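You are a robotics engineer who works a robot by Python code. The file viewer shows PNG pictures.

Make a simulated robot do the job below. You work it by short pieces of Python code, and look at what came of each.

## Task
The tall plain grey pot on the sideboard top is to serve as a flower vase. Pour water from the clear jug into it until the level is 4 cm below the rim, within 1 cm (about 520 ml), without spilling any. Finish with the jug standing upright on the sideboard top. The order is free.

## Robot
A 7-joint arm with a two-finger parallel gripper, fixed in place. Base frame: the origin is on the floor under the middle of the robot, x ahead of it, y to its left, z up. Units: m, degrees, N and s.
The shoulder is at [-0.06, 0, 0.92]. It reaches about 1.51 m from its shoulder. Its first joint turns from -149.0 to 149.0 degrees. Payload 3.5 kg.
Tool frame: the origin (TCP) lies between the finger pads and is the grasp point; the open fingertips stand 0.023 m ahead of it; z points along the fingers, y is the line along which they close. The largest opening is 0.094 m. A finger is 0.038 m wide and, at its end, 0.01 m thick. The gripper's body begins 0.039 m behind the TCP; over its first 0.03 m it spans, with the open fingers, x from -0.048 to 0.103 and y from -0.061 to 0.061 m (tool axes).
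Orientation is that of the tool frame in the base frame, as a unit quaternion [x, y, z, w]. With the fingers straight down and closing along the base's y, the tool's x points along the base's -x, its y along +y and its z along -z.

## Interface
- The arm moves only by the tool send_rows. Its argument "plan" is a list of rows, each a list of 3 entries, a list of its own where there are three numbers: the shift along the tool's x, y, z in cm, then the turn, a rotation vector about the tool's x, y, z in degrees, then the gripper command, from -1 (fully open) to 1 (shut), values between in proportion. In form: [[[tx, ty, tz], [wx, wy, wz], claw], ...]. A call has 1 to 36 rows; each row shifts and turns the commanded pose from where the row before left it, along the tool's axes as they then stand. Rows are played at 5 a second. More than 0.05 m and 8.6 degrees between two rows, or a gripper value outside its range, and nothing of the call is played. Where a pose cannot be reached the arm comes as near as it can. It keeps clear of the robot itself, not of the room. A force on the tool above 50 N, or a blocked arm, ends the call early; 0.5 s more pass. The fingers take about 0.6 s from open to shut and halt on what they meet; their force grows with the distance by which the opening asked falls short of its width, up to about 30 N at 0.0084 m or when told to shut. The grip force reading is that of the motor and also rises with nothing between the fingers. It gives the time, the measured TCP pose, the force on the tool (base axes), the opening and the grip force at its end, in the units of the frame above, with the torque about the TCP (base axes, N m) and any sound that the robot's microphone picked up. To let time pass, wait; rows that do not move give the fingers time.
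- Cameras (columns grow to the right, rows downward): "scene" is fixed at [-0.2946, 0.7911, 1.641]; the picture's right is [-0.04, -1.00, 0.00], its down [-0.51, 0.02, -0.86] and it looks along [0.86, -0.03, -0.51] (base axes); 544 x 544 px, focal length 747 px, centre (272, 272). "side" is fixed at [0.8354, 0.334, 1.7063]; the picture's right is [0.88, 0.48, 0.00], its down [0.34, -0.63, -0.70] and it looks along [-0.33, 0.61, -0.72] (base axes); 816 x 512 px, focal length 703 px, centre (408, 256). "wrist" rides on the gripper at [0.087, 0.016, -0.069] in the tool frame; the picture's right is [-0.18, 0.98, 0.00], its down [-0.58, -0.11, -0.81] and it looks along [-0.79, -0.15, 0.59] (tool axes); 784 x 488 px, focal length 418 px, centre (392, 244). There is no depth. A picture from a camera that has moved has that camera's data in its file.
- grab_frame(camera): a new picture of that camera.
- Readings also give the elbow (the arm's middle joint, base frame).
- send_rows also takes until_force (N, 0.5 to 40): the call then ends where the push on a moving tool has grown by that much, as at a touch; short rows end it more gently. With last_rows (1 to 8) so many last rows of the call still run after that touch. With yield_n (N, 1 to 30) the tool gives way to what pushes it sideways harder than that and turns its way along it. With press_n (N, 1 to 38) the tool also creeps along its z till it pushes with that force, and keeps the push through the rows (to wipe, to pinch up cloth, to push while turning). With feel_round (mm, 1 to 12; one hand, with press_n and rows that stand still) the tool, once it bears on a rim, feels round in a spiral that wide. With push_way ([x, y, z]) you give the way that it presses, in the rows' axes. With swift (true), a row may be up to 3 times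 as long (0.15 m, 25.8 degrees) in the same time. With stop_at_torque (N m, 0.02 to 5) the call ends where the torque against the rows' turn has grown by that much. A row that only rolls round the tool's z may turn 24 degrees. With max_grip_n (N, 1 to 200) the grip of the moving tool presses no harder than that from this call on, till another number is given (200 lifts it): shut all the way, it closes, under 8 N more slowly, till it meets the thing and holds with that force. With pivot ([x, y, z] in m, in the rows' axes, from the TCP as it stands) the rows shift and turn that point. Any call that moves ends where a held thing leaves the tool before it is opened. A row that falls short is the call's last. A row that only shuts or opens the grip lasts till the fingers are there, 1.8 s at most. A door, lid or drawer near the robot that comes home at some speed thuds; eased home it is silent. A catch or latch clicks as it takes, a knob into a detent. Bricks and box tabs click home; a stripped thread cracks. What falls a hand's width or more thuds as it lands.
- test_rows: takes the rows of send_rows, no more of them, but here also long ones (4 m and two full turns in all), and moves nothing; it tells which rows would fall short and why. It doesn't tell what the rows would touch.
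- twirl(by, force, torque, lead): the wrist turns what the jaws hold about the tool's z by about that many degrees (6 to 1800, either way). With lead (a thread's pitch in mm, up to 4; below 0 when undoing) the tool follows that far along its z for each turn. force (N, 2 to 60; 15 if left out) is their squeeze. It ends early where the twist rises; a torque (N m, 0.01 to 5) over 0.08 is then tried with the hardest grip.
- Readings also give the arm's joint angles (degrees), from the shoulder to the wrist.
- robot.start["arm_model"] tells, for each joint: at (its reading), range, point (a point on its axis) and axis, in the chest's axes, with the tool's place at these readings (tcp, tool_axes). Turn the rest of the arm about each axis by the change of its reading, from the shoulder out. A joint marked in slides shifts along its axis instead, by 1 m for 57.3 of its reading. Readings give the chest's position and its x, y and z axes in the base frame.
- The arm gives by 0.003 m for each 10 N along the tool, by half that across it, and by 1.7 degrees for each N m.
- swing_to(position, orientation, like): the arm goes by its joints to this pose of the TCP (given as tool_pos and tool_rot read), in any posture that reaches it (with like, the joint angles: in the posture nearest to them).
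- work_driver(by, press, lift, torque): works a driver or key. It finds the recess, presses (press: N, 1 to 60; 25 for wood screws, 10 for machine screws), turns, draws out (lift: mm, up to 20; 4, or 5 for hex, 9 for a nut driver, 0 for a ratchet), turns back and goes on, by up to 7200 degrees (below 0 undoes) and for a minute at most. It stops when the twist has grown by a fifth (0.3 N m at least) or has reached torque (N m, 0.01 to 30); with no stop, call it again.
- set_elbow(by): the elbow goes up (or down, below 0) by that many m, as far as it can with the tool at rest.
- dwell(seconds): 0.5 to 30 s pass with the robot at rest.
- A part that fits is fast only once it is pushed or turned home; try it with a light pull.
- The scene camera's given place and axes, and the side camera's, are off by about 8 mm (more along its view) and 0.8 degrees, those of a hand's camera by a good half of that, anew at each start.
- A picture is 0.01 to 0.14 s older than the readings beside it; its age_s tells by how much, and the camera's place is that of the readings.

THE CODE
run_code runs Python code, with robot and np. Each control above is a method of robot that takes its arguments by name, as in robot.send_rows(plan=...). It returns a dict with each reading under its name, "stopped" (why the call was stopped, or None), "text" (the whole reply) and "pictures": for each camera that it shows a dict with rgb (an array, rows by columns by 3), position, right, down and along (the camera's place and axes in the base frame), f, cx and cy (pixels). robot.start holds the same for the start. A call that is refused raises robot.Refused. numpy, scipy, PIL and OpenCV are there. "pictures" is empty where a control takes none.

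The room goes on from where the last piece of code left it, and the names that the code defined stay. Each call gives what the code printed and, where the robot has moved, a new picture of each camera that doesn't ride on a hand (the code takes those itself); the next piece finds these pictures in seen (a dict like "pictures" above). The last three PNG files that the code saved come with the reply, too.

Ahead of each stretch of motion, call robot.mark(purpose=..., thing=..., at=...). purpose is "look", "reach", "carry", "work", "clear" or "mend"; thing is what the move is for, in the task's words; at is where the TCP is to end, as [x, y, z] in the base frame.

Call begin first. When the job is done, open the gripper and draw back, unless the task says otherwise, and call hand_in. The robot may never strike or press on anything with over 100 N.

Request:
begin()

```text
The code runs in /workdir/runs/start0.
time_s: 0.0
tool_pos: [0.918, 0.6021, 1.2251]
tool_rot: [0.0, 1.0, -0.001, -0.001]
wrist_force: [-1.3, -0.5, 0.1]
moment: [-0.01, -0.01, 0.0]
width: 0.0938
grasp_force: 0.0
joint angles: [-31.5, 112.6, 20.2, 20.2, 0.0, -112.6, 31.5]
elbow: [0.84, 0.5536, 1.3611]
chest position: [-0.0603, 0.0007, 0.92]
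chest axes: [[1.0, 0.0, 0.0001], [0.0, 1.0, -0.0012], [-0.0001, 0.0012, 1.0]]
at 0 s; pictures: scene, side
```

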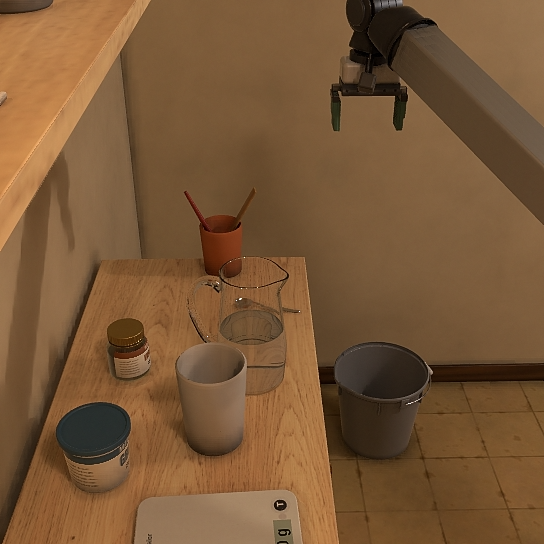

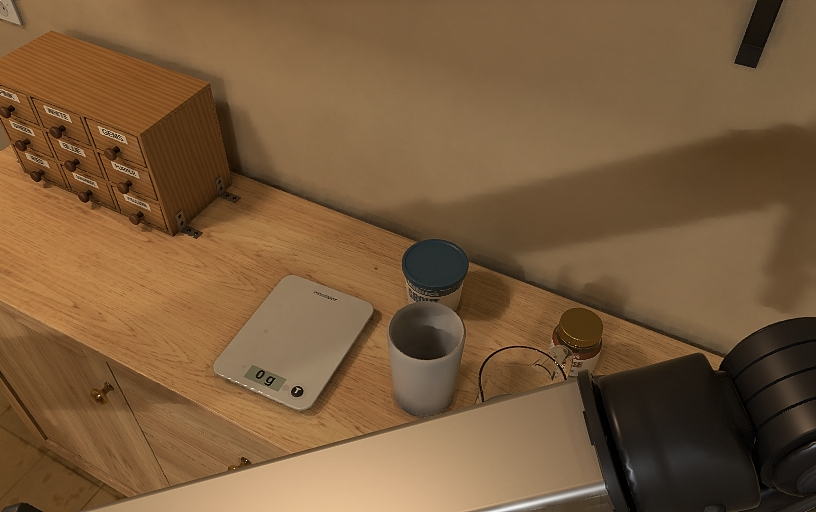

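```python
import numpy as np, json
from PIL import Image
s=robot.start
for k,v in s.items():
    if k not in('pictures',): print(k, v)
for c,p in s['pictures'].items():
    print(c,{k:(v if k!='rgb' else v.shape) for k,v in p.items()})
w=robot.grab_frame(camera='wrist')
print(w.keys())
print({k:(v if k!='rgb' else v.shape) for k,v in w['pictures']['wrist'].items()})
P0={'scene':s['pictures']['scene'],'side':s['pictures']['side'],'wrist':w['pictures']['wrist']}
Image.fromarray(P0['wrist']['rgb']).save('w0.png')
def crop(img,box,sc,name):
    im=Image.fromarray(img).crop(box); im=im.resize((int(im.width*sc),int(im.height*sc)),Image.BICUBIC); im.save(name)
crop(P0['scene']['rgb'],(150,230,330,470),5,'c1.png')
crop(P0['side']['rgb'],(370,220,630,430),4,'c2.png')
```

```text
stopped None
text time_s: 0.0
tool_pos: [0.918, 0.6021, 1.2251]
tool_rot: [0.0, 1.0, -0.001, -0.001]
wrist_force: [-1.3, -0.5, 0.1]
moment: [-0.01, -0.01, 0.0]
width: 0.0938
grasp_force: 0.0
joint angles: [-31.5, 112.6, 20.2, 20.2, 0.0, -112.6, 31.5]
elbow: [0.84, 0.5536, 1.3611]
chest position: [-0.0603, 0.0007, 0.92]
chest axes: [[1.0, 0.0, 0.0001], [0.0, 1.0, -0.0012], [-0.0001, 0.0012, 1.0]]
time_s 0.0
tool_pos [0.918, 0.6021, 1.2251]
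tool_rot [0.0, 1.0, -0.001, -0.001]
wrist_force [-1.3, -0.5, 0.1]
moment [-0.01, -0.01, 0.0]
width 0.0938
grasp_force 0.0
joint angles [-31.5, 112.6, 20.2, 20.2, 0.0, -112.6, 31.5]
elbow [0.84, 0.5536, 1.3611]
chest position [-0.0603, 0.0007, 0.92]
chest axes [[1.0, 0.0, 0.0001], [0.0, 1.0, -0.0012], [-0.0001, 0.0012, 1.0]]
arm_model {'at': [-31.53, 112.61, 20.15, 20.15, 0.01, -112.6, 31.53], 'range': [[-147.0, 147.0], [38.0, 138.0], [0.0, 23.0], [0.0, 23.0], [-164.0, 164.0], [-115.0, 115.0], [-172.0, 172.0]], 'point': [[0.0001, -0.001, -0.1291], [0.0001, -0.0011, 0.0009], [0.6073, 0.3711, 0.298], [0.8998, 0.5503, 0.4411], [0.8998, 0.5503, 0.4411], [0.9785, 0.5986, 0.4796], [0.9785, 0.5987, 0.4146]], 'axis': [[-0.0001, 0.0012, -1.0], [0.5229, -0.8524, -0.0011], [0.7869, 0.4823, 0.385], [0.7869, 0.4823, 0.385], [0.7869, 0.4823, 0.385], [0.523, -0.8523, -0.0012], [0.0, 0.0014, -1.0]], 'slides': [False, False, True, True, False, False, False], 'tcp': [0.9785, 0.5988, 0.3076], 'tool_axes': [[-1.0, -0.0001, 0.0], [-0.0001, 1.0, 0.0014], [0.0, 0.0014, -1.0]]}
scene {'position': array([-0.2946,  0.7911,  1.641 ]), 'right': array([-0.0379, -0.9993,  0.    ]), 'down': array([-0.5074,  0.0193, -0.8615]), 'along': array([ 0.8609, -0.0327, -0.5077]), 'f': 747.3, 'cx': 272.0, 'cy': 272.0, 'age_s': 0.102, 'rgb': (544, 544, 3)}
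wrist {'position': array([0.8313, 0.6181, 1.2935]), 'right': array([ 0.1831,  0.9831, -0.001 ]), 'down': array([ 0.5808, -0.1073,  0.8069]), 'along': array([ 0.7932, -0.1483, -0.5907]), 'f': 418.1, 'cx': 392.0, 'cy': 244.0, 'age_s': 0.093, 'rgb': (488, 784, 3)}
side {'position': array([0.8354, 0.334 , 1.7063]), 'right': array([0.879 , 0.4768, 0.    ]), 'down': array([ 0.3412, -0.629 , -0.6986]), 'along': array([-0.3331,  0.614 , -0.7155]), 'f': 703.4, 'cx': 408.0, 'cy': 256.0, 'age_s': 0.114, 'rgb': (512, 816, 3)}
dict_keys(['stopped', 'text', 'taken', 'pictures'])
{'position': array([0.8313, 0.6181, 1.2935]), 'right': array([ 0.1831,  0.9831, -0.001 ]), 'down': array([ 0.5808, -0.1073,  0.8069]), 'along': array([ 0.7932, -0.1483, -0.5907]), 'f': 418.1, 'cx': 392.0, 'cy': 244.0, 'age_s': 0.093, 'rgb': (488, 784, 3)}
at 0 s; pictures: w0.png, c1.png, c2.png
```

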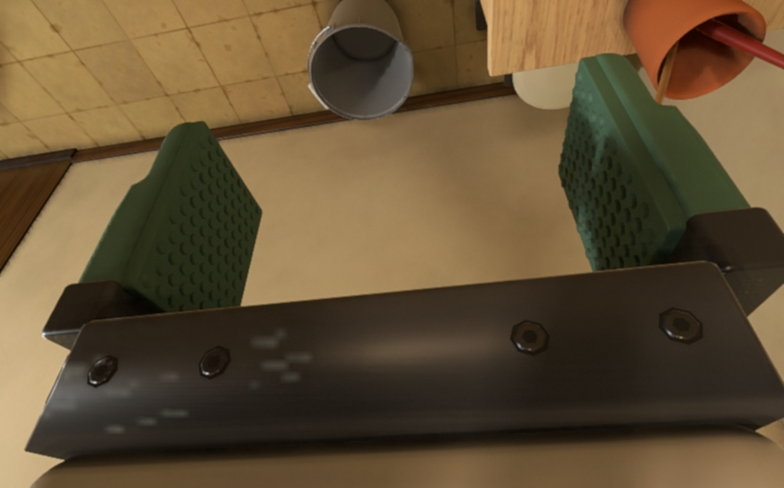

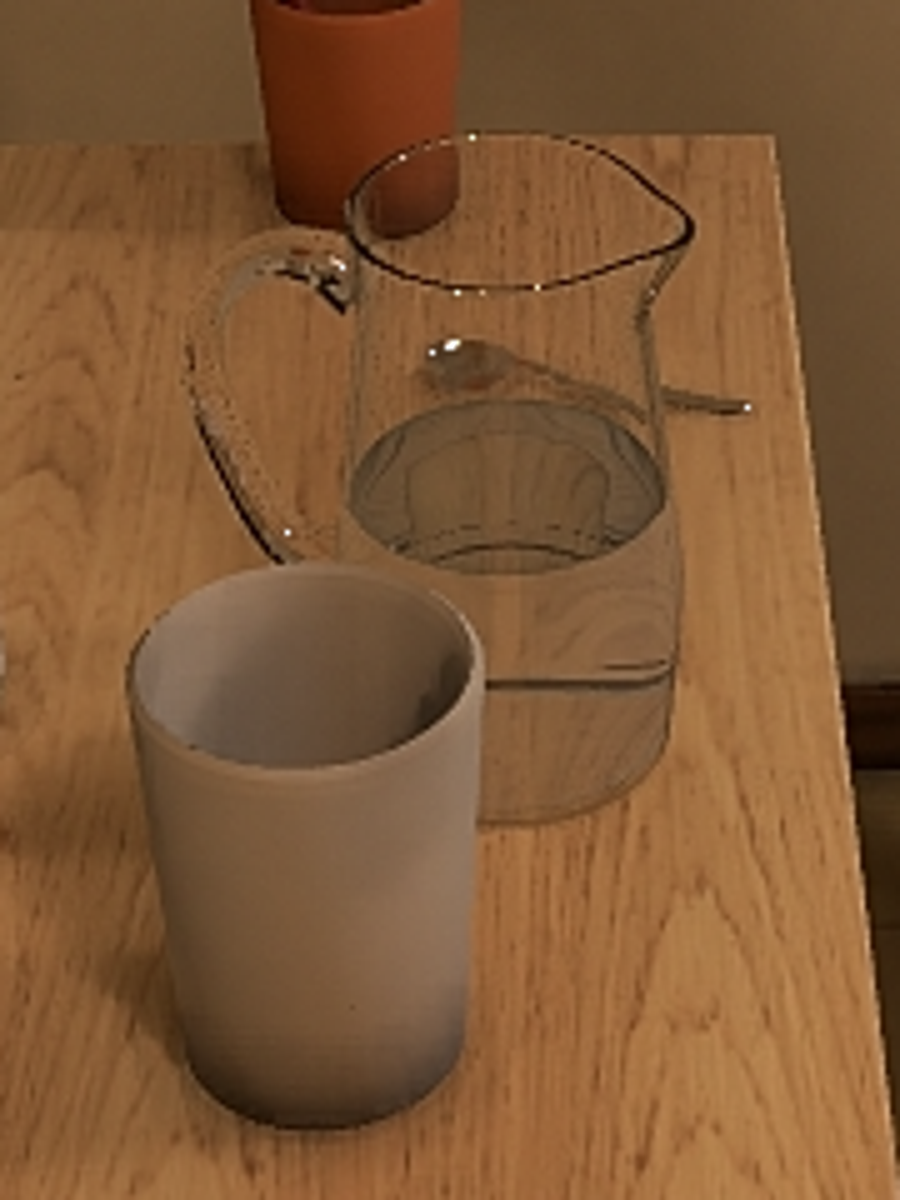

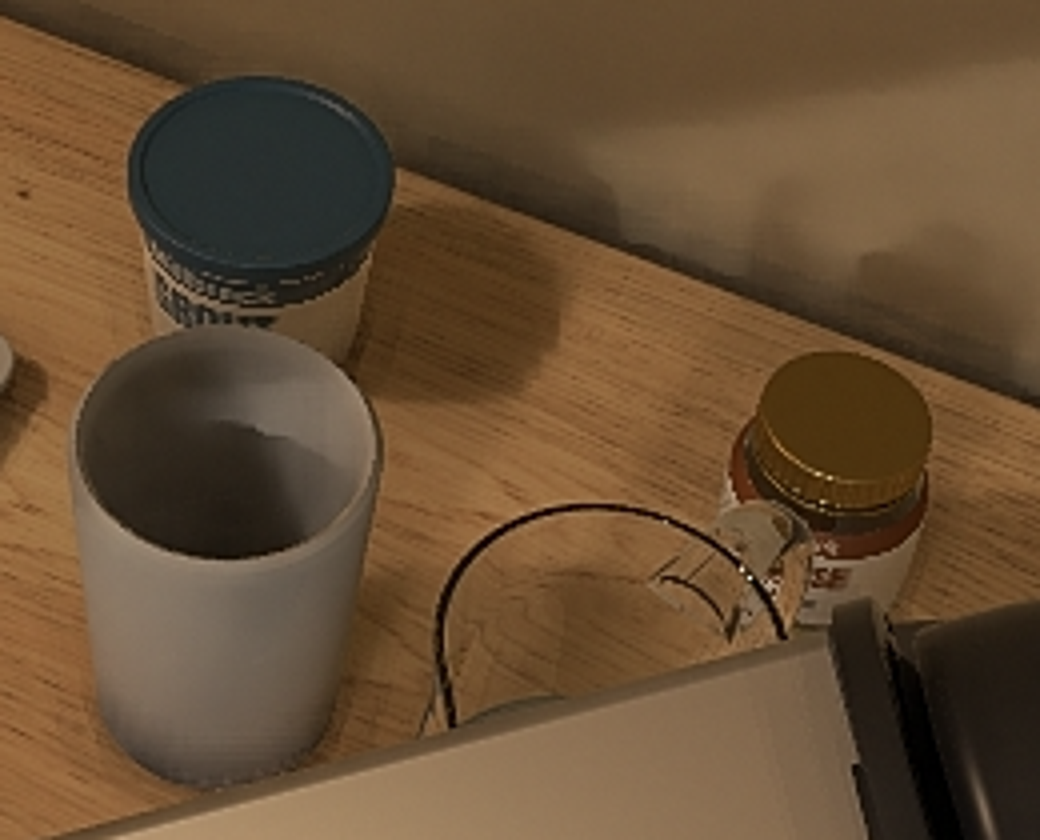

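```python
from scipy.spatial.transform import Rotation as R
from scipy.optimize import least_squares
import cv2
def ray(c,u,v):
    d=c['along']+c['right']*(u-c['cx'])/c['f']+c['down']*(v-c['cy'])/c['f']; return c['position'],d/np.linalg.norm(d)
def proj(c,P):
    d=np.atleast_2d(P)-c['position']; z=d@c['along']
    return np.stack([c['cx']+c['f']*(d@c['right'])/z, c['cy']+c['f']*(d@c['down'])/z],-1)
def tri(*obs):
    A=np.zeros((3,3));b=np.zeros(3);rs=[]
    for c,u,v in obs:
        o,d=ray(c,u,v);M=np.eye(3)-np.outer(d,d);A+=M;b+=M@o;rs.append((o,M))
    p=np.linalg.solve(A,b);return p,[round(float(np.linalg.norm(M@(p-o))),4) for o,M in rs]
def onz(c,u,v,z):
    o,d=ray(c,u,v);return o+d*(z-o[2])/d[2]
np.set_printoptions(precision=4,suppress=True)
S,D,W=P0['scene'],P0['side'],P0['wrist']
print('pot rim',tri((S,211.6,363.6),(D,427,331.3)))
print('tub lid',tri((S,93.5,427),(D,435.5,263)))
print('jar lid',tri((S,125.5,328),(D,581,324.5)))
print('T button',tri((S,280,505),(D,297,392)))
print('jug rim',tri((S,250,272),(D,523,383)))
crop(S['rgb'],(0,380,340,544),3,'c1.png')
crop(S['rgb'],(170,170,320,350),6,'c2.png')
crop(D['rgb'],(460,320,620,420),6,'c3.png')
```

```text
pot rim (array([0.5818, 0.849 , 0.9731]), [0.0035, 0.0035])
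tub lid (array([0.513 , 1.0145, 0.918 ]), [0.0023, 0.0023])
jar lid (array([0.7511, 1.0005, 0.9226]), [0.0029, 0.0029])
T button (array([0.4249, 0.7541, 0.8466]), [0.0014, 0.0014])
jug rim (array([0.7332, 0.7897, 1.0378]), [0.0032, 0.0032])
at 0 s; pictures: c1.png, c2.png, c3.png
```

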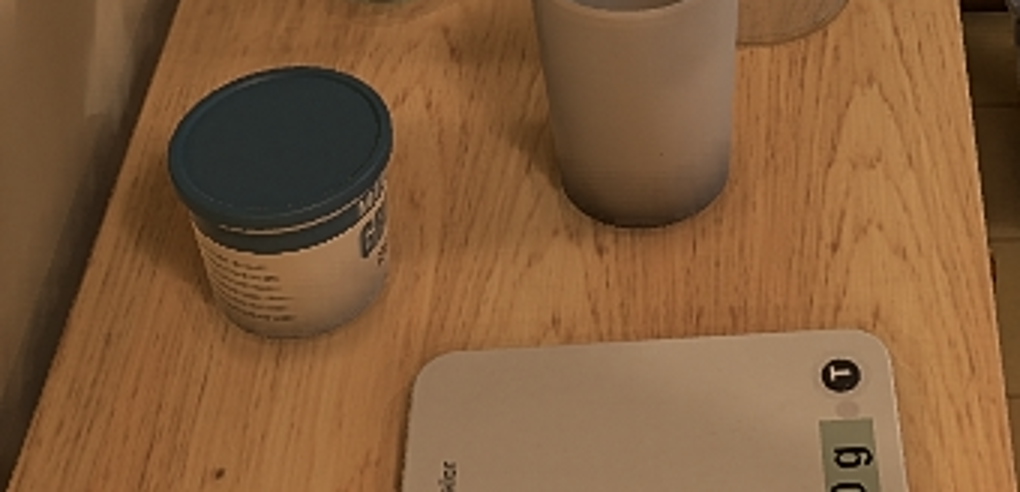

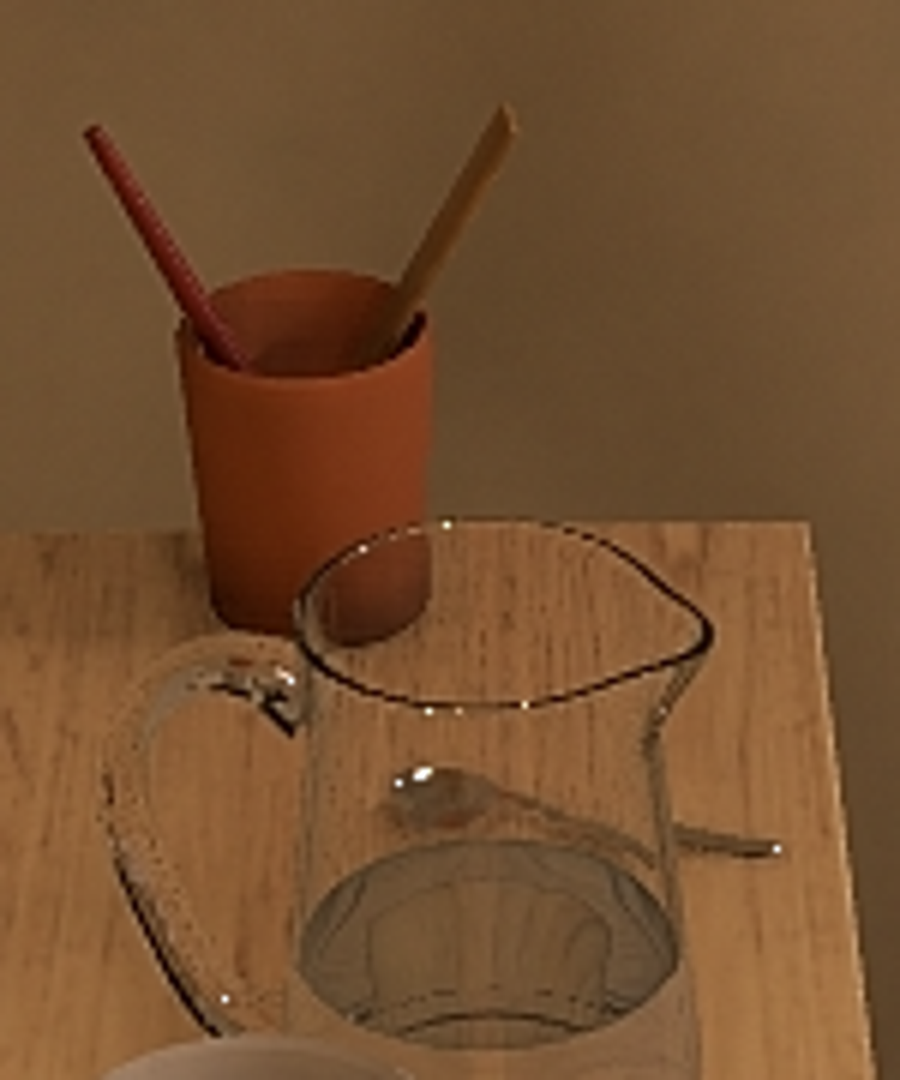

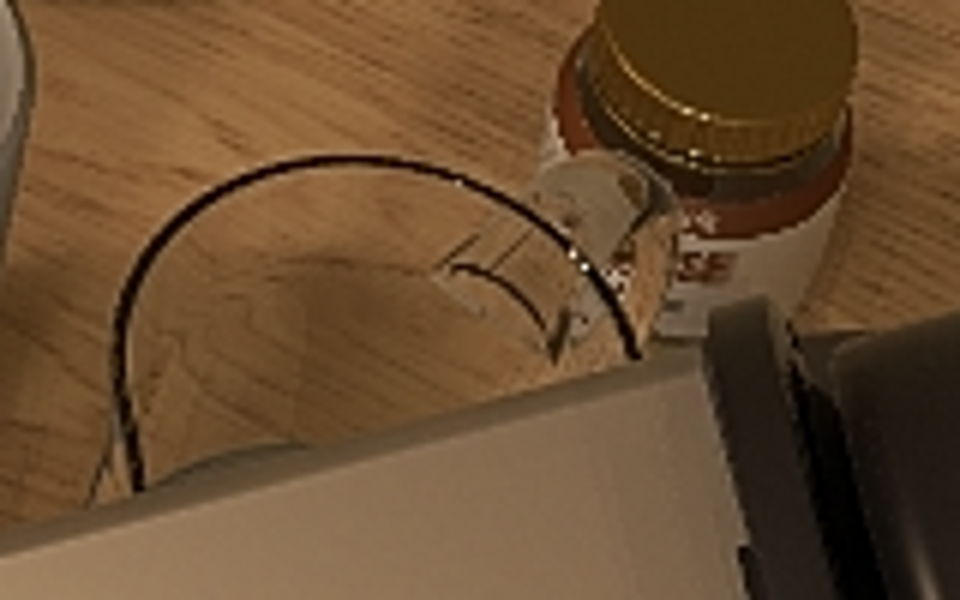

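```python
def circ(c,r,z,n=360):
    t=np.linspace(0,2*np.pi,n); return np.stack([c[0]+r*np.cos(t),c[1]+r*np.sin(t),z+0*t],-1)
def dist_poly(pts,poly):
    a=poly[:-1];b=poly[1:];ab=b-a
    out=[]
    for p in pts:
        t=np.clip(((p-a)*ab).sum(1)/((ab*ab).sum(1)+1e-12),0,1); out.append(np.linalg.norm(a+ab*t[:,None]-p,axis=1).min())
    return np.array(out)
def fitcirc(obs,x0):
    f=lambda x:np.concatenate([dist_poly(p,proj(c,circ(x[:2],x[3],x[2]))) for c,p in obs])
    r=least_squares(f,x0,x_scale=0.01); return r.x,np.abs(r.fun).mean()
cv=lambda pts,o,sc:np.array(pts,float)/sc+np.array(o)
potS=cv([(128,680),(150,618),(210,580),(310,562),(400,578),(460,612),(484,665),(455,728),(390,765),(300,778),(210,765),(150,728)],(150,230),5)
potD=cv([(73,440),(100,380),(160,337),(230,324),(310,345),(365,395),(383,455),(360,515),(300,556),(230,566),(150,545),(95,500)],(370,220),4)
print('pot',fitcirc([(S,potS),(D,potD)],[.58,.85,.973,.045]))
jugS=cv([(298,615),(320,578),(362,549),(446,524),(520,522),(320,668),(370,694),(430,708),(500,707)],(170,170),6)
jugD=cv([(138,485),(120,380),(130,295),(180,220),(260,172),(340,160),(460,182),(540,225),(600,290),(635,352)],(460,320),6)
print('jug',fitcirc([(S,jugS),(D,jugD)],[.733,.79,1.037,.047]))
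for z in (1.03,1.037,1.044): print('spout',onz(S,170+710/6,170+634/6,z))
# pot base
pb=cv([(190,1060),(230,1108),(320,1130),(400,1112),(455,1065)],(150,230),5)
pbD=cv([(105,735),(150,775),(215,787),(290,762),(325,725)],(370,220),4)
print('pot base',fitcirc([(S,pb),(D,pbD)],[.58,.85,.826,.04]))
for nm,(u,v) in dict(far_right=(304,257),far_left=(101,260),near_right=(338,543),near_left=(5,543)).items(): print(nm,onz(S,u,v,0.826))
print('side back edge',onz(D,232,171,.826),onz(D,720,355,.826),'front',onz(D,0,300,.826),onz(D,280,450,.826))
print('far right corner',tri((S,304,257),(W,489,75)))
# pads in the tool frame
Wt=dict(position=np.array([0.087,0.016,-0.069]),right=np.array([-0.1831,0.9831,0]),down=np.array([-0.5808,-0.1073,-0.8069]),along=np.array([-0.7932,-0.1483,0.5907]),f=418.1,cx=392,cy=244)
def ony(c,u,v,y):
    o,d=ray(c,u,v);return o+d*(y-o[1])/d[1]
for uv in [(582,58),(559,172),(668,262),(686,222),(594,270)]: print(uv,ony(Wt,*uv,0.047))
for uv in [(205,123),(262,210),(242,305),(160,310),(125,292)]: print(uv,ony(Wt,*uv,-0.047))
crop(W['rgb'],(520,30,784,300),4,'c1.png')
crop(S['rgb'],(320,0,450,140),6,'c2.png')
```

```text
pot (array([0.5812, 0.8509, 0.9738, 0.0511]), np.float64(1.657007037324492))
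jug (array([0.7328, 0.7929, 1.0371, 0.0492]), np.float64(1.4365404021683337))
spout [0.7289 0.7261 1.03  ]
spout [0.7172 0.7269 1.037 ]
spout [0.7055 0.7276 1.044 ]
pot base (array([0.5789, 0.8485, 0.8324, 0.0426]), np.float64(1.0149762071150137))
far_right [1.1503 0.665  0.826 ]
far_left [1.1539 1.114  0.826 ]
near_right [0.3748 0.6779 0.826 ]
near_left [0.3915 1.1204 0.826 ]
side back edge [0.0064 1.1301 0.826 ] [0.9488 1.1312 0.826 ] front [-0.1173  0.6796  0.826 ] [0.4487 0.6769 0.826 ]
far right corner (array([1.1237, 0.6729, 0.8435]), [0.0058, 0.0058])
(582, 58) [0.0317 0.047  0.016 ]
(559, 172) [-0.0034  0.047   0.0171]
(668, 262) [ 0.0283  0.047  -0.0343]
(686, 222) [ 0.0366  0.047  -0.0332]
(594, 270) [-0.0019  0.047  -0.0166]
(205, 123) [ 0.0256 -0.047   0.0242]
(262, 210) [-0.0105 -0.047   0.0239]
(242, 305) [-0.012  -0.047  -0.0113]
(160, 310) [ 0.0176 -0.047  -0.0279]
(125, 292) [ 0.0276 -0.047  -0.0292]
at 0 s; pictures: c1.png, c2.png
```

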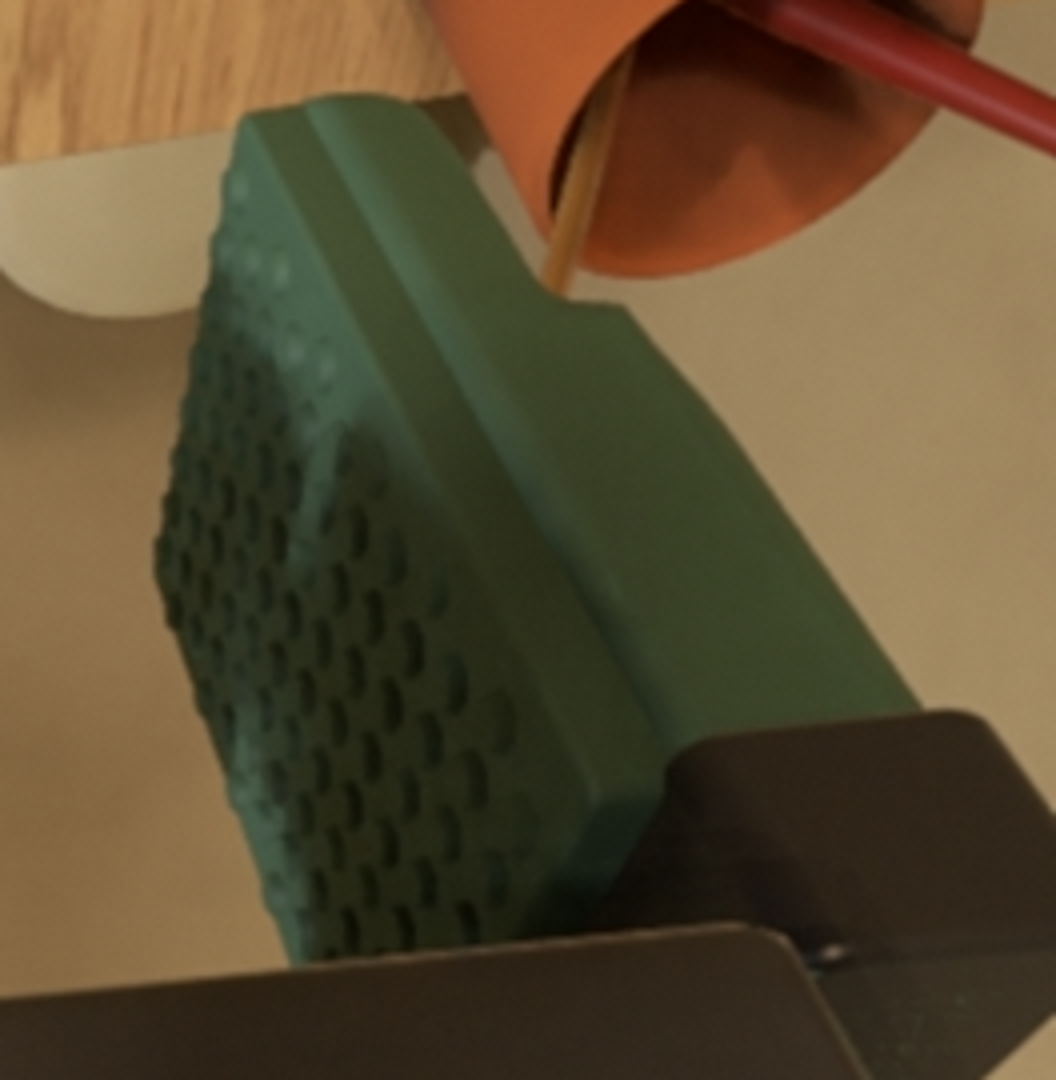

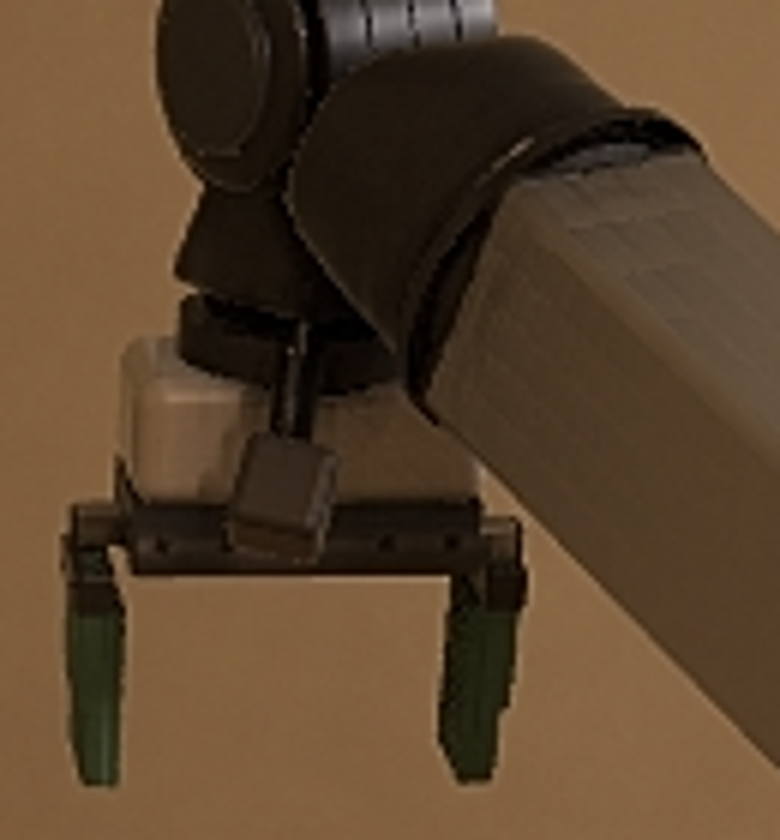

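```python
print('finger tips pred',proj(S,[[0.918-0.019,0.6021+0.052,1.2021],[0.918-0.019,0.6021-0.052,1.2021]]),'seen (336.7,130.8),(399.2,130.3)')
print('attach',tri((S,219.2,285),(D,544.2,370)))
JC=np.array([0.7328,0.7929])
for z in (1.0,1.01,1.02,1.03):
    p=onz(D,560.8,349,z); q=onz(D,544.2,370,z); print(z,p,np.degrees(np.arctan2(*(p[:2]-JC)[::-1])),q,np.degrees(np.arctan2(*(q[:2]-JC)[::-1])))
def onplane(c,u,v,p0,n):
    o,d=ray(c,u,v);return o+d*((p0-o)@n)/(d@n)
outer=cv([(295,640),(240,635),(190,650),(140,695),(112,750),(105,800),(118,870),(150,950),(212,1035)],(170,170),6)
inner=cv([(292,735),(260,700),(215,688),(175,710),(150,760),(148,810),(165,880),(200,960),(255,1030)],(170,170),6)
for az in (77,):
    a=np.radians(az);h=np.array([np.cos(a),np.sin(a),0]);n=np.array([-h[1],h[0],0])
    for nm,pts in(('outer',outer),('inner',inner)):
        print(nm,[(round((onplane(S,*p,np.r_[JC,0],n)-np.r_[JC,0])@h,3),round(onplane(S,*p,np.r_[JC,0],n)[2],3)) for p in pts])
wat=cv([(348,495),(380,440),(440,408),(510,399),(590,415),(645,452),(666,495),(640,535),(580,565),(510,574),(420,560),(370,532)],(150,230),5)
f=lambda x:dist_poly(wat,proj(S,circ((JC[0],x[2]),x[1],x[0])))
print('water',least_squares(f,[.93,.052,.79],x_scale=.01).x)
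jb=cv([(485,822),(540,822),(600,805),(650,770),(668,735)],(150,230),5)
f=lambda x:dist_poly(jb,proj(S,circ((JC[0],JC[1]),x[1],x[0])))
print('jug base',least_squares(f,[.83,.052],x_scale=.01).x)
# shelf edge
for y in (0.9,0.92,0.95):
    print(y,[ony(S,u,v,y) for u,v in((0,247),(150,0),(0,220),(133,0))])
print('bracket bottom',ony(D,746,67,1.13))
```

```text
finger tips pred [[326.5889 134.9336]
 [388.1643 134.112 ]] seen (336.7,130.8),(399.2,130.3)
attach (array([0.7441, 0.8398, 1.0079]), [0.0029, 0.0029])
1.0 [0.7506 0.8887 1.    ] 79.49374676360836 [0.7437 0.8491 1.    ] 79.02862799825803
1.01 [0.7518 0.8808 1.01  ] 77.82857422809938 [0.745  0.8418 1.01  ] 76.00051050961156
1.02 [0.753  0.8729 1.02  ] 75.86395767766733 [0.7463 0.8345 1.02  ] 72.03662562050954
1.03 [0.7542 0.8651 1.03  ] 73.51729778241719 [0.7476 0.8272 1.03  ] 66.68701298452774
outer [(np.float64(0.045), np.float64(1.022)), (np.float64(0.061), np.float64(1.022)), (np.float64(0.075), np.float64(1.016)), (np.float64(0.09), np.float64(1.0)), (np.float64(0.099), np.float64(0.981)), (np.float64(0.102), np.float64(0.964)), (np.float64(0.099), np.float64(0.941)), (np.float64(0.091), np.float64(0.915)), (np.float64(0.075), np.float64(0.888))]
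inner [(np.float64(0.047), np.float64(0.992)), (np.float64(0.056), np.float64(1.002)), (np.float64(0.068), np.float64(1.004)), (np.float64(0.08), np.float64(0.996)), (np.float64(0.088), np.float64(0.979)), (np.float64(0.089), np.float64(0.962)), (np.float64(0.086), np.float64(0.939)), (np.float64(0.077), np.float64(0.913)), (np.float64(0.062), np.float64(0.891))]
water [0.9293 0.0518 0.7866]
jug base [0.836  0.0631]
0.9 [array([-0.0007,  0.9   ,  1.4831]), array([0.6335, 0.9   , 1.4697]), array([0.006 , 0.9   , 1.4931]), array([0.4898, 0.9   , 1.4963])]
0.92 [array([0.0533, 0.92  , 1.4542]), array([0.8039, 0.92  , 1.4382]), array([0.0612, 0.92  , 1.4659]), array([0.6338, 0.92  , 1.4698])]
0.95 [array([0.1343, 0.95  , 1.4107]), array([1.0596, 0.95  , 1.391 ]), array([0.144 , 0.95  , 1.4252]), array([0.8499, 0.95  , 1.4299])]
bracket bottom [0.8335 1.13   1.2912]
at 0 s; pictures: none, as the robot has not moved
```

```python
from scipy.spatial.transform import Slerp
def pose(r): return np.array(r['tool_pos']),R.from_quat(r['tool_rot'])
def rows_from(p0,R0,poses,claws):
    rows=[];p,Rr=np.array(p0),R0
    for (q,Q),c in zip(poses,claws):
        rows.append([list(map(float,Rr.inv().apply(q-p)*100)),list(map(float,np.degrees((Rr.inv()*Q).as_rotvec()))),float(c)]);p,Rr=q,Q
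    return rows
def ease(n): 
    t=np.arange(1,n+1)/n; return t*t*(3-2*t)
def grasp_R(az,lean):
    a=np.radians(az);l=np.radians(lean);h=np.array([np.cos(a),np.sin(a),0]);Z=np.array([0,0,1.])
    z=-np.sin(l)*h-np.cos(l)*Z;x=-np.cos(l)*h+np.sin(l)*Z
    return R.from_matrix(np.stack([x,np.cross(z,x),z],1))
def show(r): print(r['text'])
p0,R0=pose(robot.start)
pT=np.array([0.751,0.877,1.09]);RT=grasp_R(77,6)
n=16;e=ease(n);sl=Slerp([0,1],R.concatenate([R0,RT]))
poses=[]
for s_ in e:
    q=p0+(pT-p0)*s_; q[2]=p0[2]+(pT[2]-p0[2])*s_**1.5
    poses.append((q,sl(s_)))
claws=-1+(1.0)*e
plan=rows_from(p0,R0,poses,claws)
print(max(np.linalg.norm(r[0]) for r in plan),max(np.linalg.norm(r[1]) for r in plan))
t=robot.test_rows(plan=plan);print(t['text'])
```

```text
3.3090682718087976 7.198298766511452
would fall short: row 5, 6, 7, 8, 9, 10, 11, 12, 13, 14, 15, 16 (row 5: the arm would meet the robot's body; short by 0.009 m and 2.0 degrees; no clear posture reaches the last pose from here; it does with the tool turned by [-3.0, -15.0, 2.0] degrees about the base axes)
at 0 s; pictures: scene, side
```

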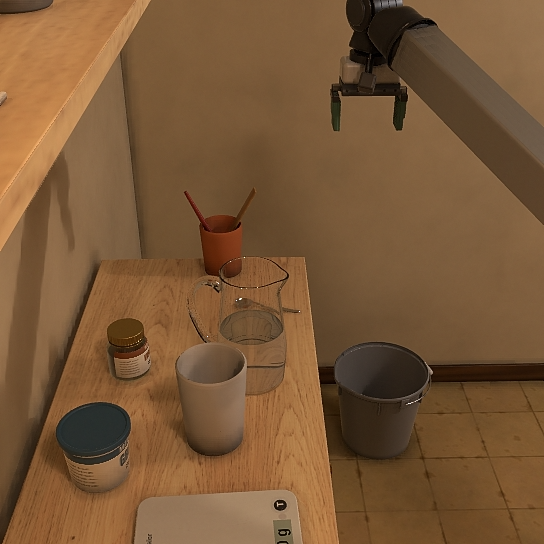

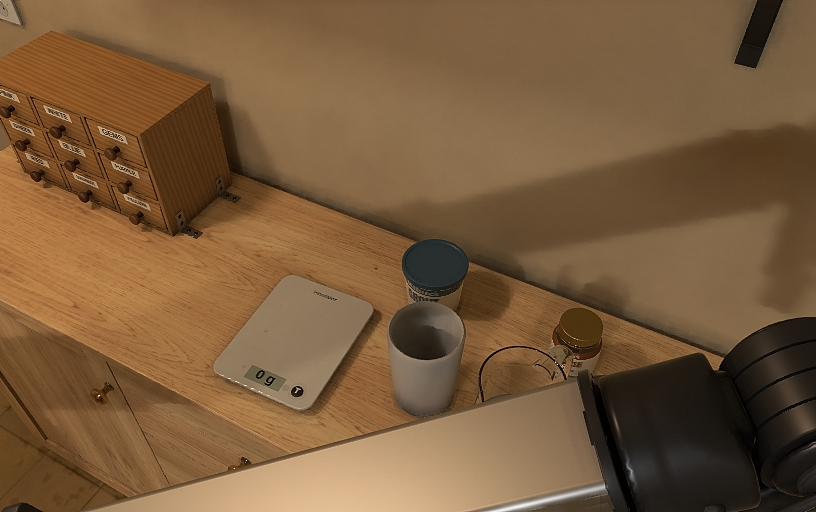

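```python
SH=np.array([-0.0603,0.0007,0.9209])
def ik(p,Rr):
    M=Rr.as_matrix();z=M[:,2];x=M[:,0]
    w=p-0.172*z; d=w-SH; L=np.linalg.norm(d); d/=L
    j6=np.degrees(np.arccos(d@z))
    # direction toward the arm, seen in tool xy
    b=-d; j7=np.degrees(np.arctan2(b@M[:,1],b@x))
    return dict(L=round(L,3),j6=round(j6,1),j7=round(j7,1))
print(ik(p0,R0))
for i,(q,Q) in enumerate(poses): print(i+1,ik(q,Q))
def test_to(pl):
    return robot.test_rows(plan=rows_from(p0,R0,pl,[0]*len(pl)))['text']
for z,lean in [(1.0,8),(1.0,4),(1.0,0),(1.03,4),(1.03,0),(1.09,0),(1.09,-4),(1.09,-8)]:
    q=np.array([0.751,0.87,z]);Q=grasp_R(77,lean)
    mid=(np.array([0.8,0.78,1.12]),grasp_R(45,-25))
    print(z,lean,ik(q,Q),test_to([(p0+[0,0,-0.03],grasp_R(0,-25)),mid,(q,grasp_R(77,-20)),(q,Q)]))
```

```text
{'L': np.float64(1.244), 'j6': np.float64(112.7), 'j7': np.float64(-31.6)}
1 {'L': np.float64(1.244), 'j6': np.float64(112.7), 'j7': np.float64(-30.9)}
2 {'L': np.float64(1.244), 'j6': np.float64(112.9), 'j7': np.float64(-28.9)}
3 {'L': np.float64(1.244), 'j6': np.float64(113.0), 'j7': np.float64(-25.9)}
4 {'L': np.float64(1.244), 'j6': np.float64(113.2), 'j7': np.float64(-22.0)}
5 {'L': np.float64(1.244), 'j6': np.float64(113.3), 'j7': np.float64(-17.4)}
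6 {'L': np.float64(1.245), 'j6': np.float64(113.4), 'j7': np.float64(-12.2)}
7 {'L': np.float64(1.245), 'j6': np.float64(113.3), 'j7': np.float64(-6.6)}
8 {'L': np.float64(1.246), 'j6': np.float64(113.2), 'j7': np.float64(-0.8)}
9 {'L': np.float64(1.247), 'j6': np.float64(113.0), 'j7': np.float64(5.0)}
10 {'L': np.float64(1.248), 'j6': np.float64(112.7), 'j7': np.float64(10.6)}
11 {'L': np.float64(1.25), 'j6': np.float64(112.3), 'j7': np.float64(15.9)}
12 {'L': np.float64(1.252), 'j6': np.float64(111.9), 'j7': np.float64(20.6)}
13 {'L': np.float64(1.254), 'j6': np.float64(111.5), 'j7': np.float64(24.6)}
14 {'L': np.float64(1.255), 'j6': np.float64(111.2), 'j7': np.float64(27.7)}
15 {'L': np.float64(1.256), 'j6': np.float64(111.0), 'j7': np.float64(29.7)}
16 {'L': np.float64(1.257), 'j6': np.float64(110.9), 'j7': np.float64(30.4)}
1.0 8 {'L': np.float64(1.235), 'j6': np.float64(108.6), 'j7': np.float64(30.5)} every row is in reach
1.0 4 {'L': np.float64(1.225), 'j6': np.float64(105.3), 'j7': np.float64(30.2)} every row is in reach
1.0 0 {'L': np.float64(1.215), 'j6': np.float64(101.9), 'j7': np.float64(30.0)} every row is in reach
1.03 4 {'L': np.float64(1.232), 'j6': np.float64(106.6), 'j7': np.float64(30.3)} every row is in reach
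1.03 0 {'L': np.float64(1.222), 'j6': np.float64(103.3), 'j7': np.float64(30.0)} every row is in reach
1.09 0 {'L': np.float64(1.237), 'j6': np.float64(106.0), 'j7': np.float64(30.0)} every row is in reach
1.09 -4 {'L': np.float64(1.227), 'j6': np.float64(102.7), 'j7': np.float64(29.8)} every row is in reach
1.09 -8 {'L': np.float64(1.217), 'j6': np.float64(99.3), 'j7': np.float64(29.7)} every row is in reach
at 0 s; pictures: scene, side
```

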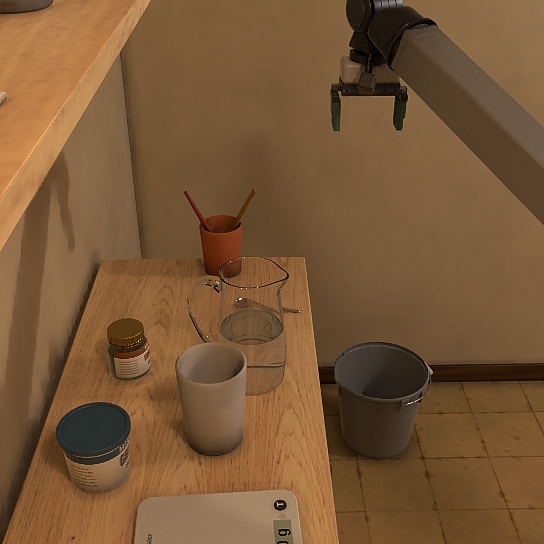

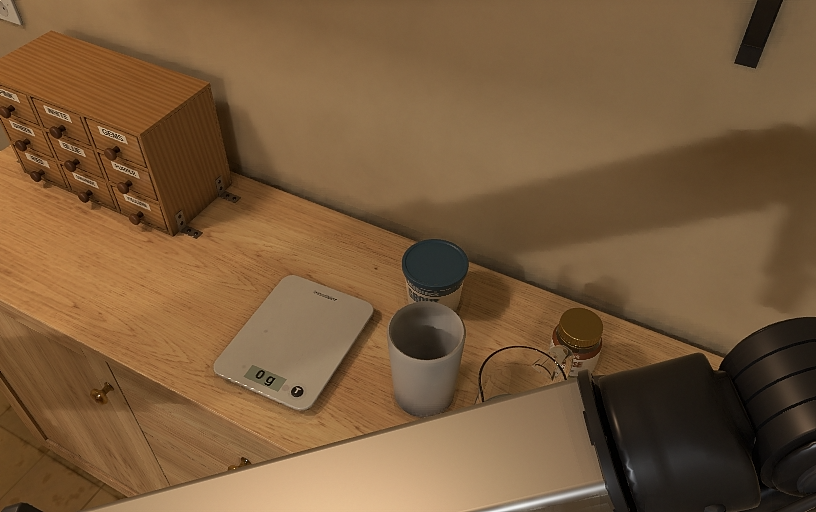

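```python
q=np.array([0.751,0.87,1.03])
for az in (77,65,55,47,38,28,15,0):
    best=None
    for lean in (12,10,8,6,4,2,0,-2,-4,-6,-8):
        Q=grasp_R(az,lean)
        t=test_to([(p0+[0,0,-0.03],grasp_R(0,-25)),(q,grasp_R(az,-20)),(q,Q)])
        if 'every row' in t: best=(lean,ik(q,Q));break
    print(az,best)
for az in (0,15,25):
    pl=[(p0+[0,0,-0.03],grasp_R(0,-25)),(q,grasp_R(77,-10)),(np.array([0.76,0.87,1.06]),grasp_R(az,-20)),(np.array([0.66,0.86,1.11]),grasp_R(az,-55)),(np.array([0.62,0.86,1.13]),grasp_R(az,-85))]
    print(az,test_to(pl),[ik(*x) for x in pl[2:]])
```

```text
77 (8, {'L': np.float64(1.242), 'j6': np.float64(109.9), 'j7': np.float64(30.6)})
65 (6, {'L': np.float64(1.238), 'j6': np.float64(108.8), 'j7': np.float64(18.3)})
55 (6, {'L': np.float64(1.239), 'j6': np.float64(109.0), 'j7': np.float64(8.1)})
47 (8, {'L': np.float64(1.245), 'j6': np.float64(111.0), 'j7': np.float64(0.0)})
38 (8, {'L': np.float64(1.244), 'j6': np.float64(110.9), 'j7': np.float64(-9.2)})
28 (12, {'L': np.float64(1.254), 'j6': np.float64(114.1), 'j7': np.float64(-19.7)})
15 (12, {'L': np.float64(1.251), 'j6': np.float64(113.0), 'j7': np.float64(-33.2)})
0 (12, {'L': np.float64(1.245), 'j6': np.float64(111.1), 'j7': np.float64(-48.4)})
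0 every row is in reach [{'L': np.float64(1.194), 'j6': np.float64(91.1), 'j7': np.float64(-46.7)}, {'L': np.float64(1.076), 'j6': np.float64(73.3), 'j7': np.float64(-56.5)}, {'L': np.float64(1.024), 'j6': np.float64(61.6), 'j7': np.float64(-72.7)}]
15 every row is in reach [{'L': np.float64(1.184), 'j6': np.float64(87.8), 'j7': np.float64(-32.0)}, {'L': np.float64(1.049), 'j6': np.float64(63.3), 'j7': np.float64(-43.4)}, {'L': np.float64(0.99), 'j6': np.float64(46.1), 'j7': np.float64(-66.5)}]
25 every row is in reach [{'L': np.float64(1.18), 'j6': np.float64(86.2), 'j7': np.float64(-22.0)}, {'L': np.float64(1.036), 'j6': np.float64(57.8), 'j7': np.float64(-32.7)}, {'L': np.float64(0.972), 'j6': np.float64(36.1), 'j7': np.float64(-59.1)}]
at 0 s; pictures: scene, side
```

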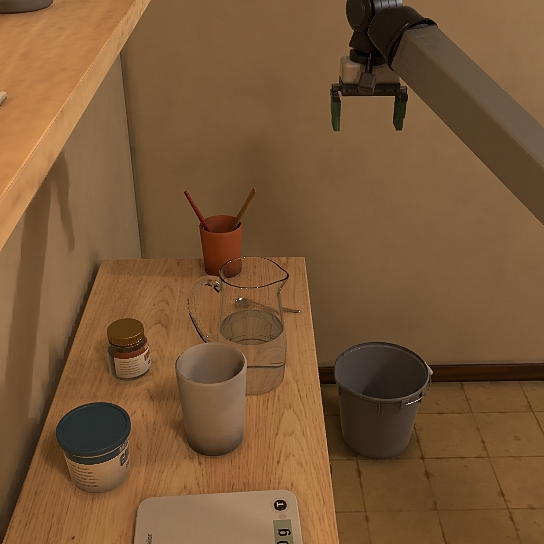

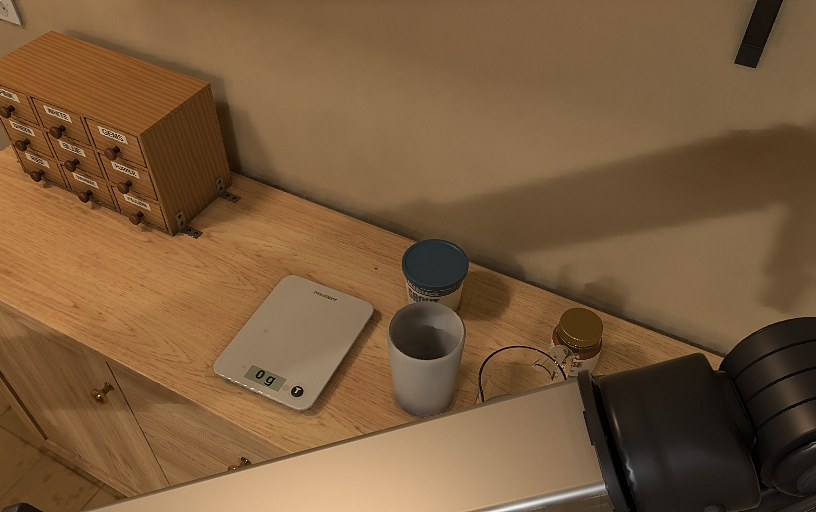

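```python
pT=np.array([0.751,0.877,1.09])
n=16;e=ease(n);poses=[]
for s_ in e:
    q=p0+(pT-p0)*s_; q[2]=p0[2]+(pT[2]-p0[2])*s_**1.2
    poses.append((q,grasp_R(77*s_,1.5*s_-5*np.sin(np.pi*s_))))
claws=-1+0.95*e
plan=rows_from(p0,R0,poses,claws)
t=robot.test_rows(plan=plan);print(t['text'])
if 'every row' in t['text']:
    robot.mark(purpose='reach',thing='clear jug (handle)',at=[0.751,0.877,1.09])
    r1=robot.send_rows(plan=plan);show(r1)
    P1={c:robot.grab_frame(camera=c)['pictures'][c] for c in('scene','side','wrist')}
    Image.fromarray(P1['wrist']['rgb']).save('w1.png')
    crop(P1['scene']['rgb'],(140,130,320,350),5,'c1.png')
    crop(P1['side']['rgb'],(450,230,690,480),4,'c2.png')
```

```text
every row is in reach
time_s: 4.7
tool_pos: [0.7536, 0.8757, 1.0908]
tool_rot: [-0.624, 0.781, -0.009, -0.011]
wrist_force: [-0.2, -0.8, 0.1]
moment: [0.0, -0.01, 0.0]
width: 0.0495
grasp_force: 0.0
joint angles: [-47.2, 106.1, 20.2, 20.2, -0.8, -107.4, -30.3]
elbow: [0.6865, 0.8063, 1.2384]
joints allow a turn about the tool's z of: [200.0, -140.0]
chest position: [-0.0604, 0.0011, 0.92]
chest axes: [[1.0, 0.0, 0.0002], [0.0, 1.0, -0.0017], [-0.0002, 0.0017, 1.0]]
at 5 s; pictures: scene, side, w1.png, c1.png, c2.png
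```

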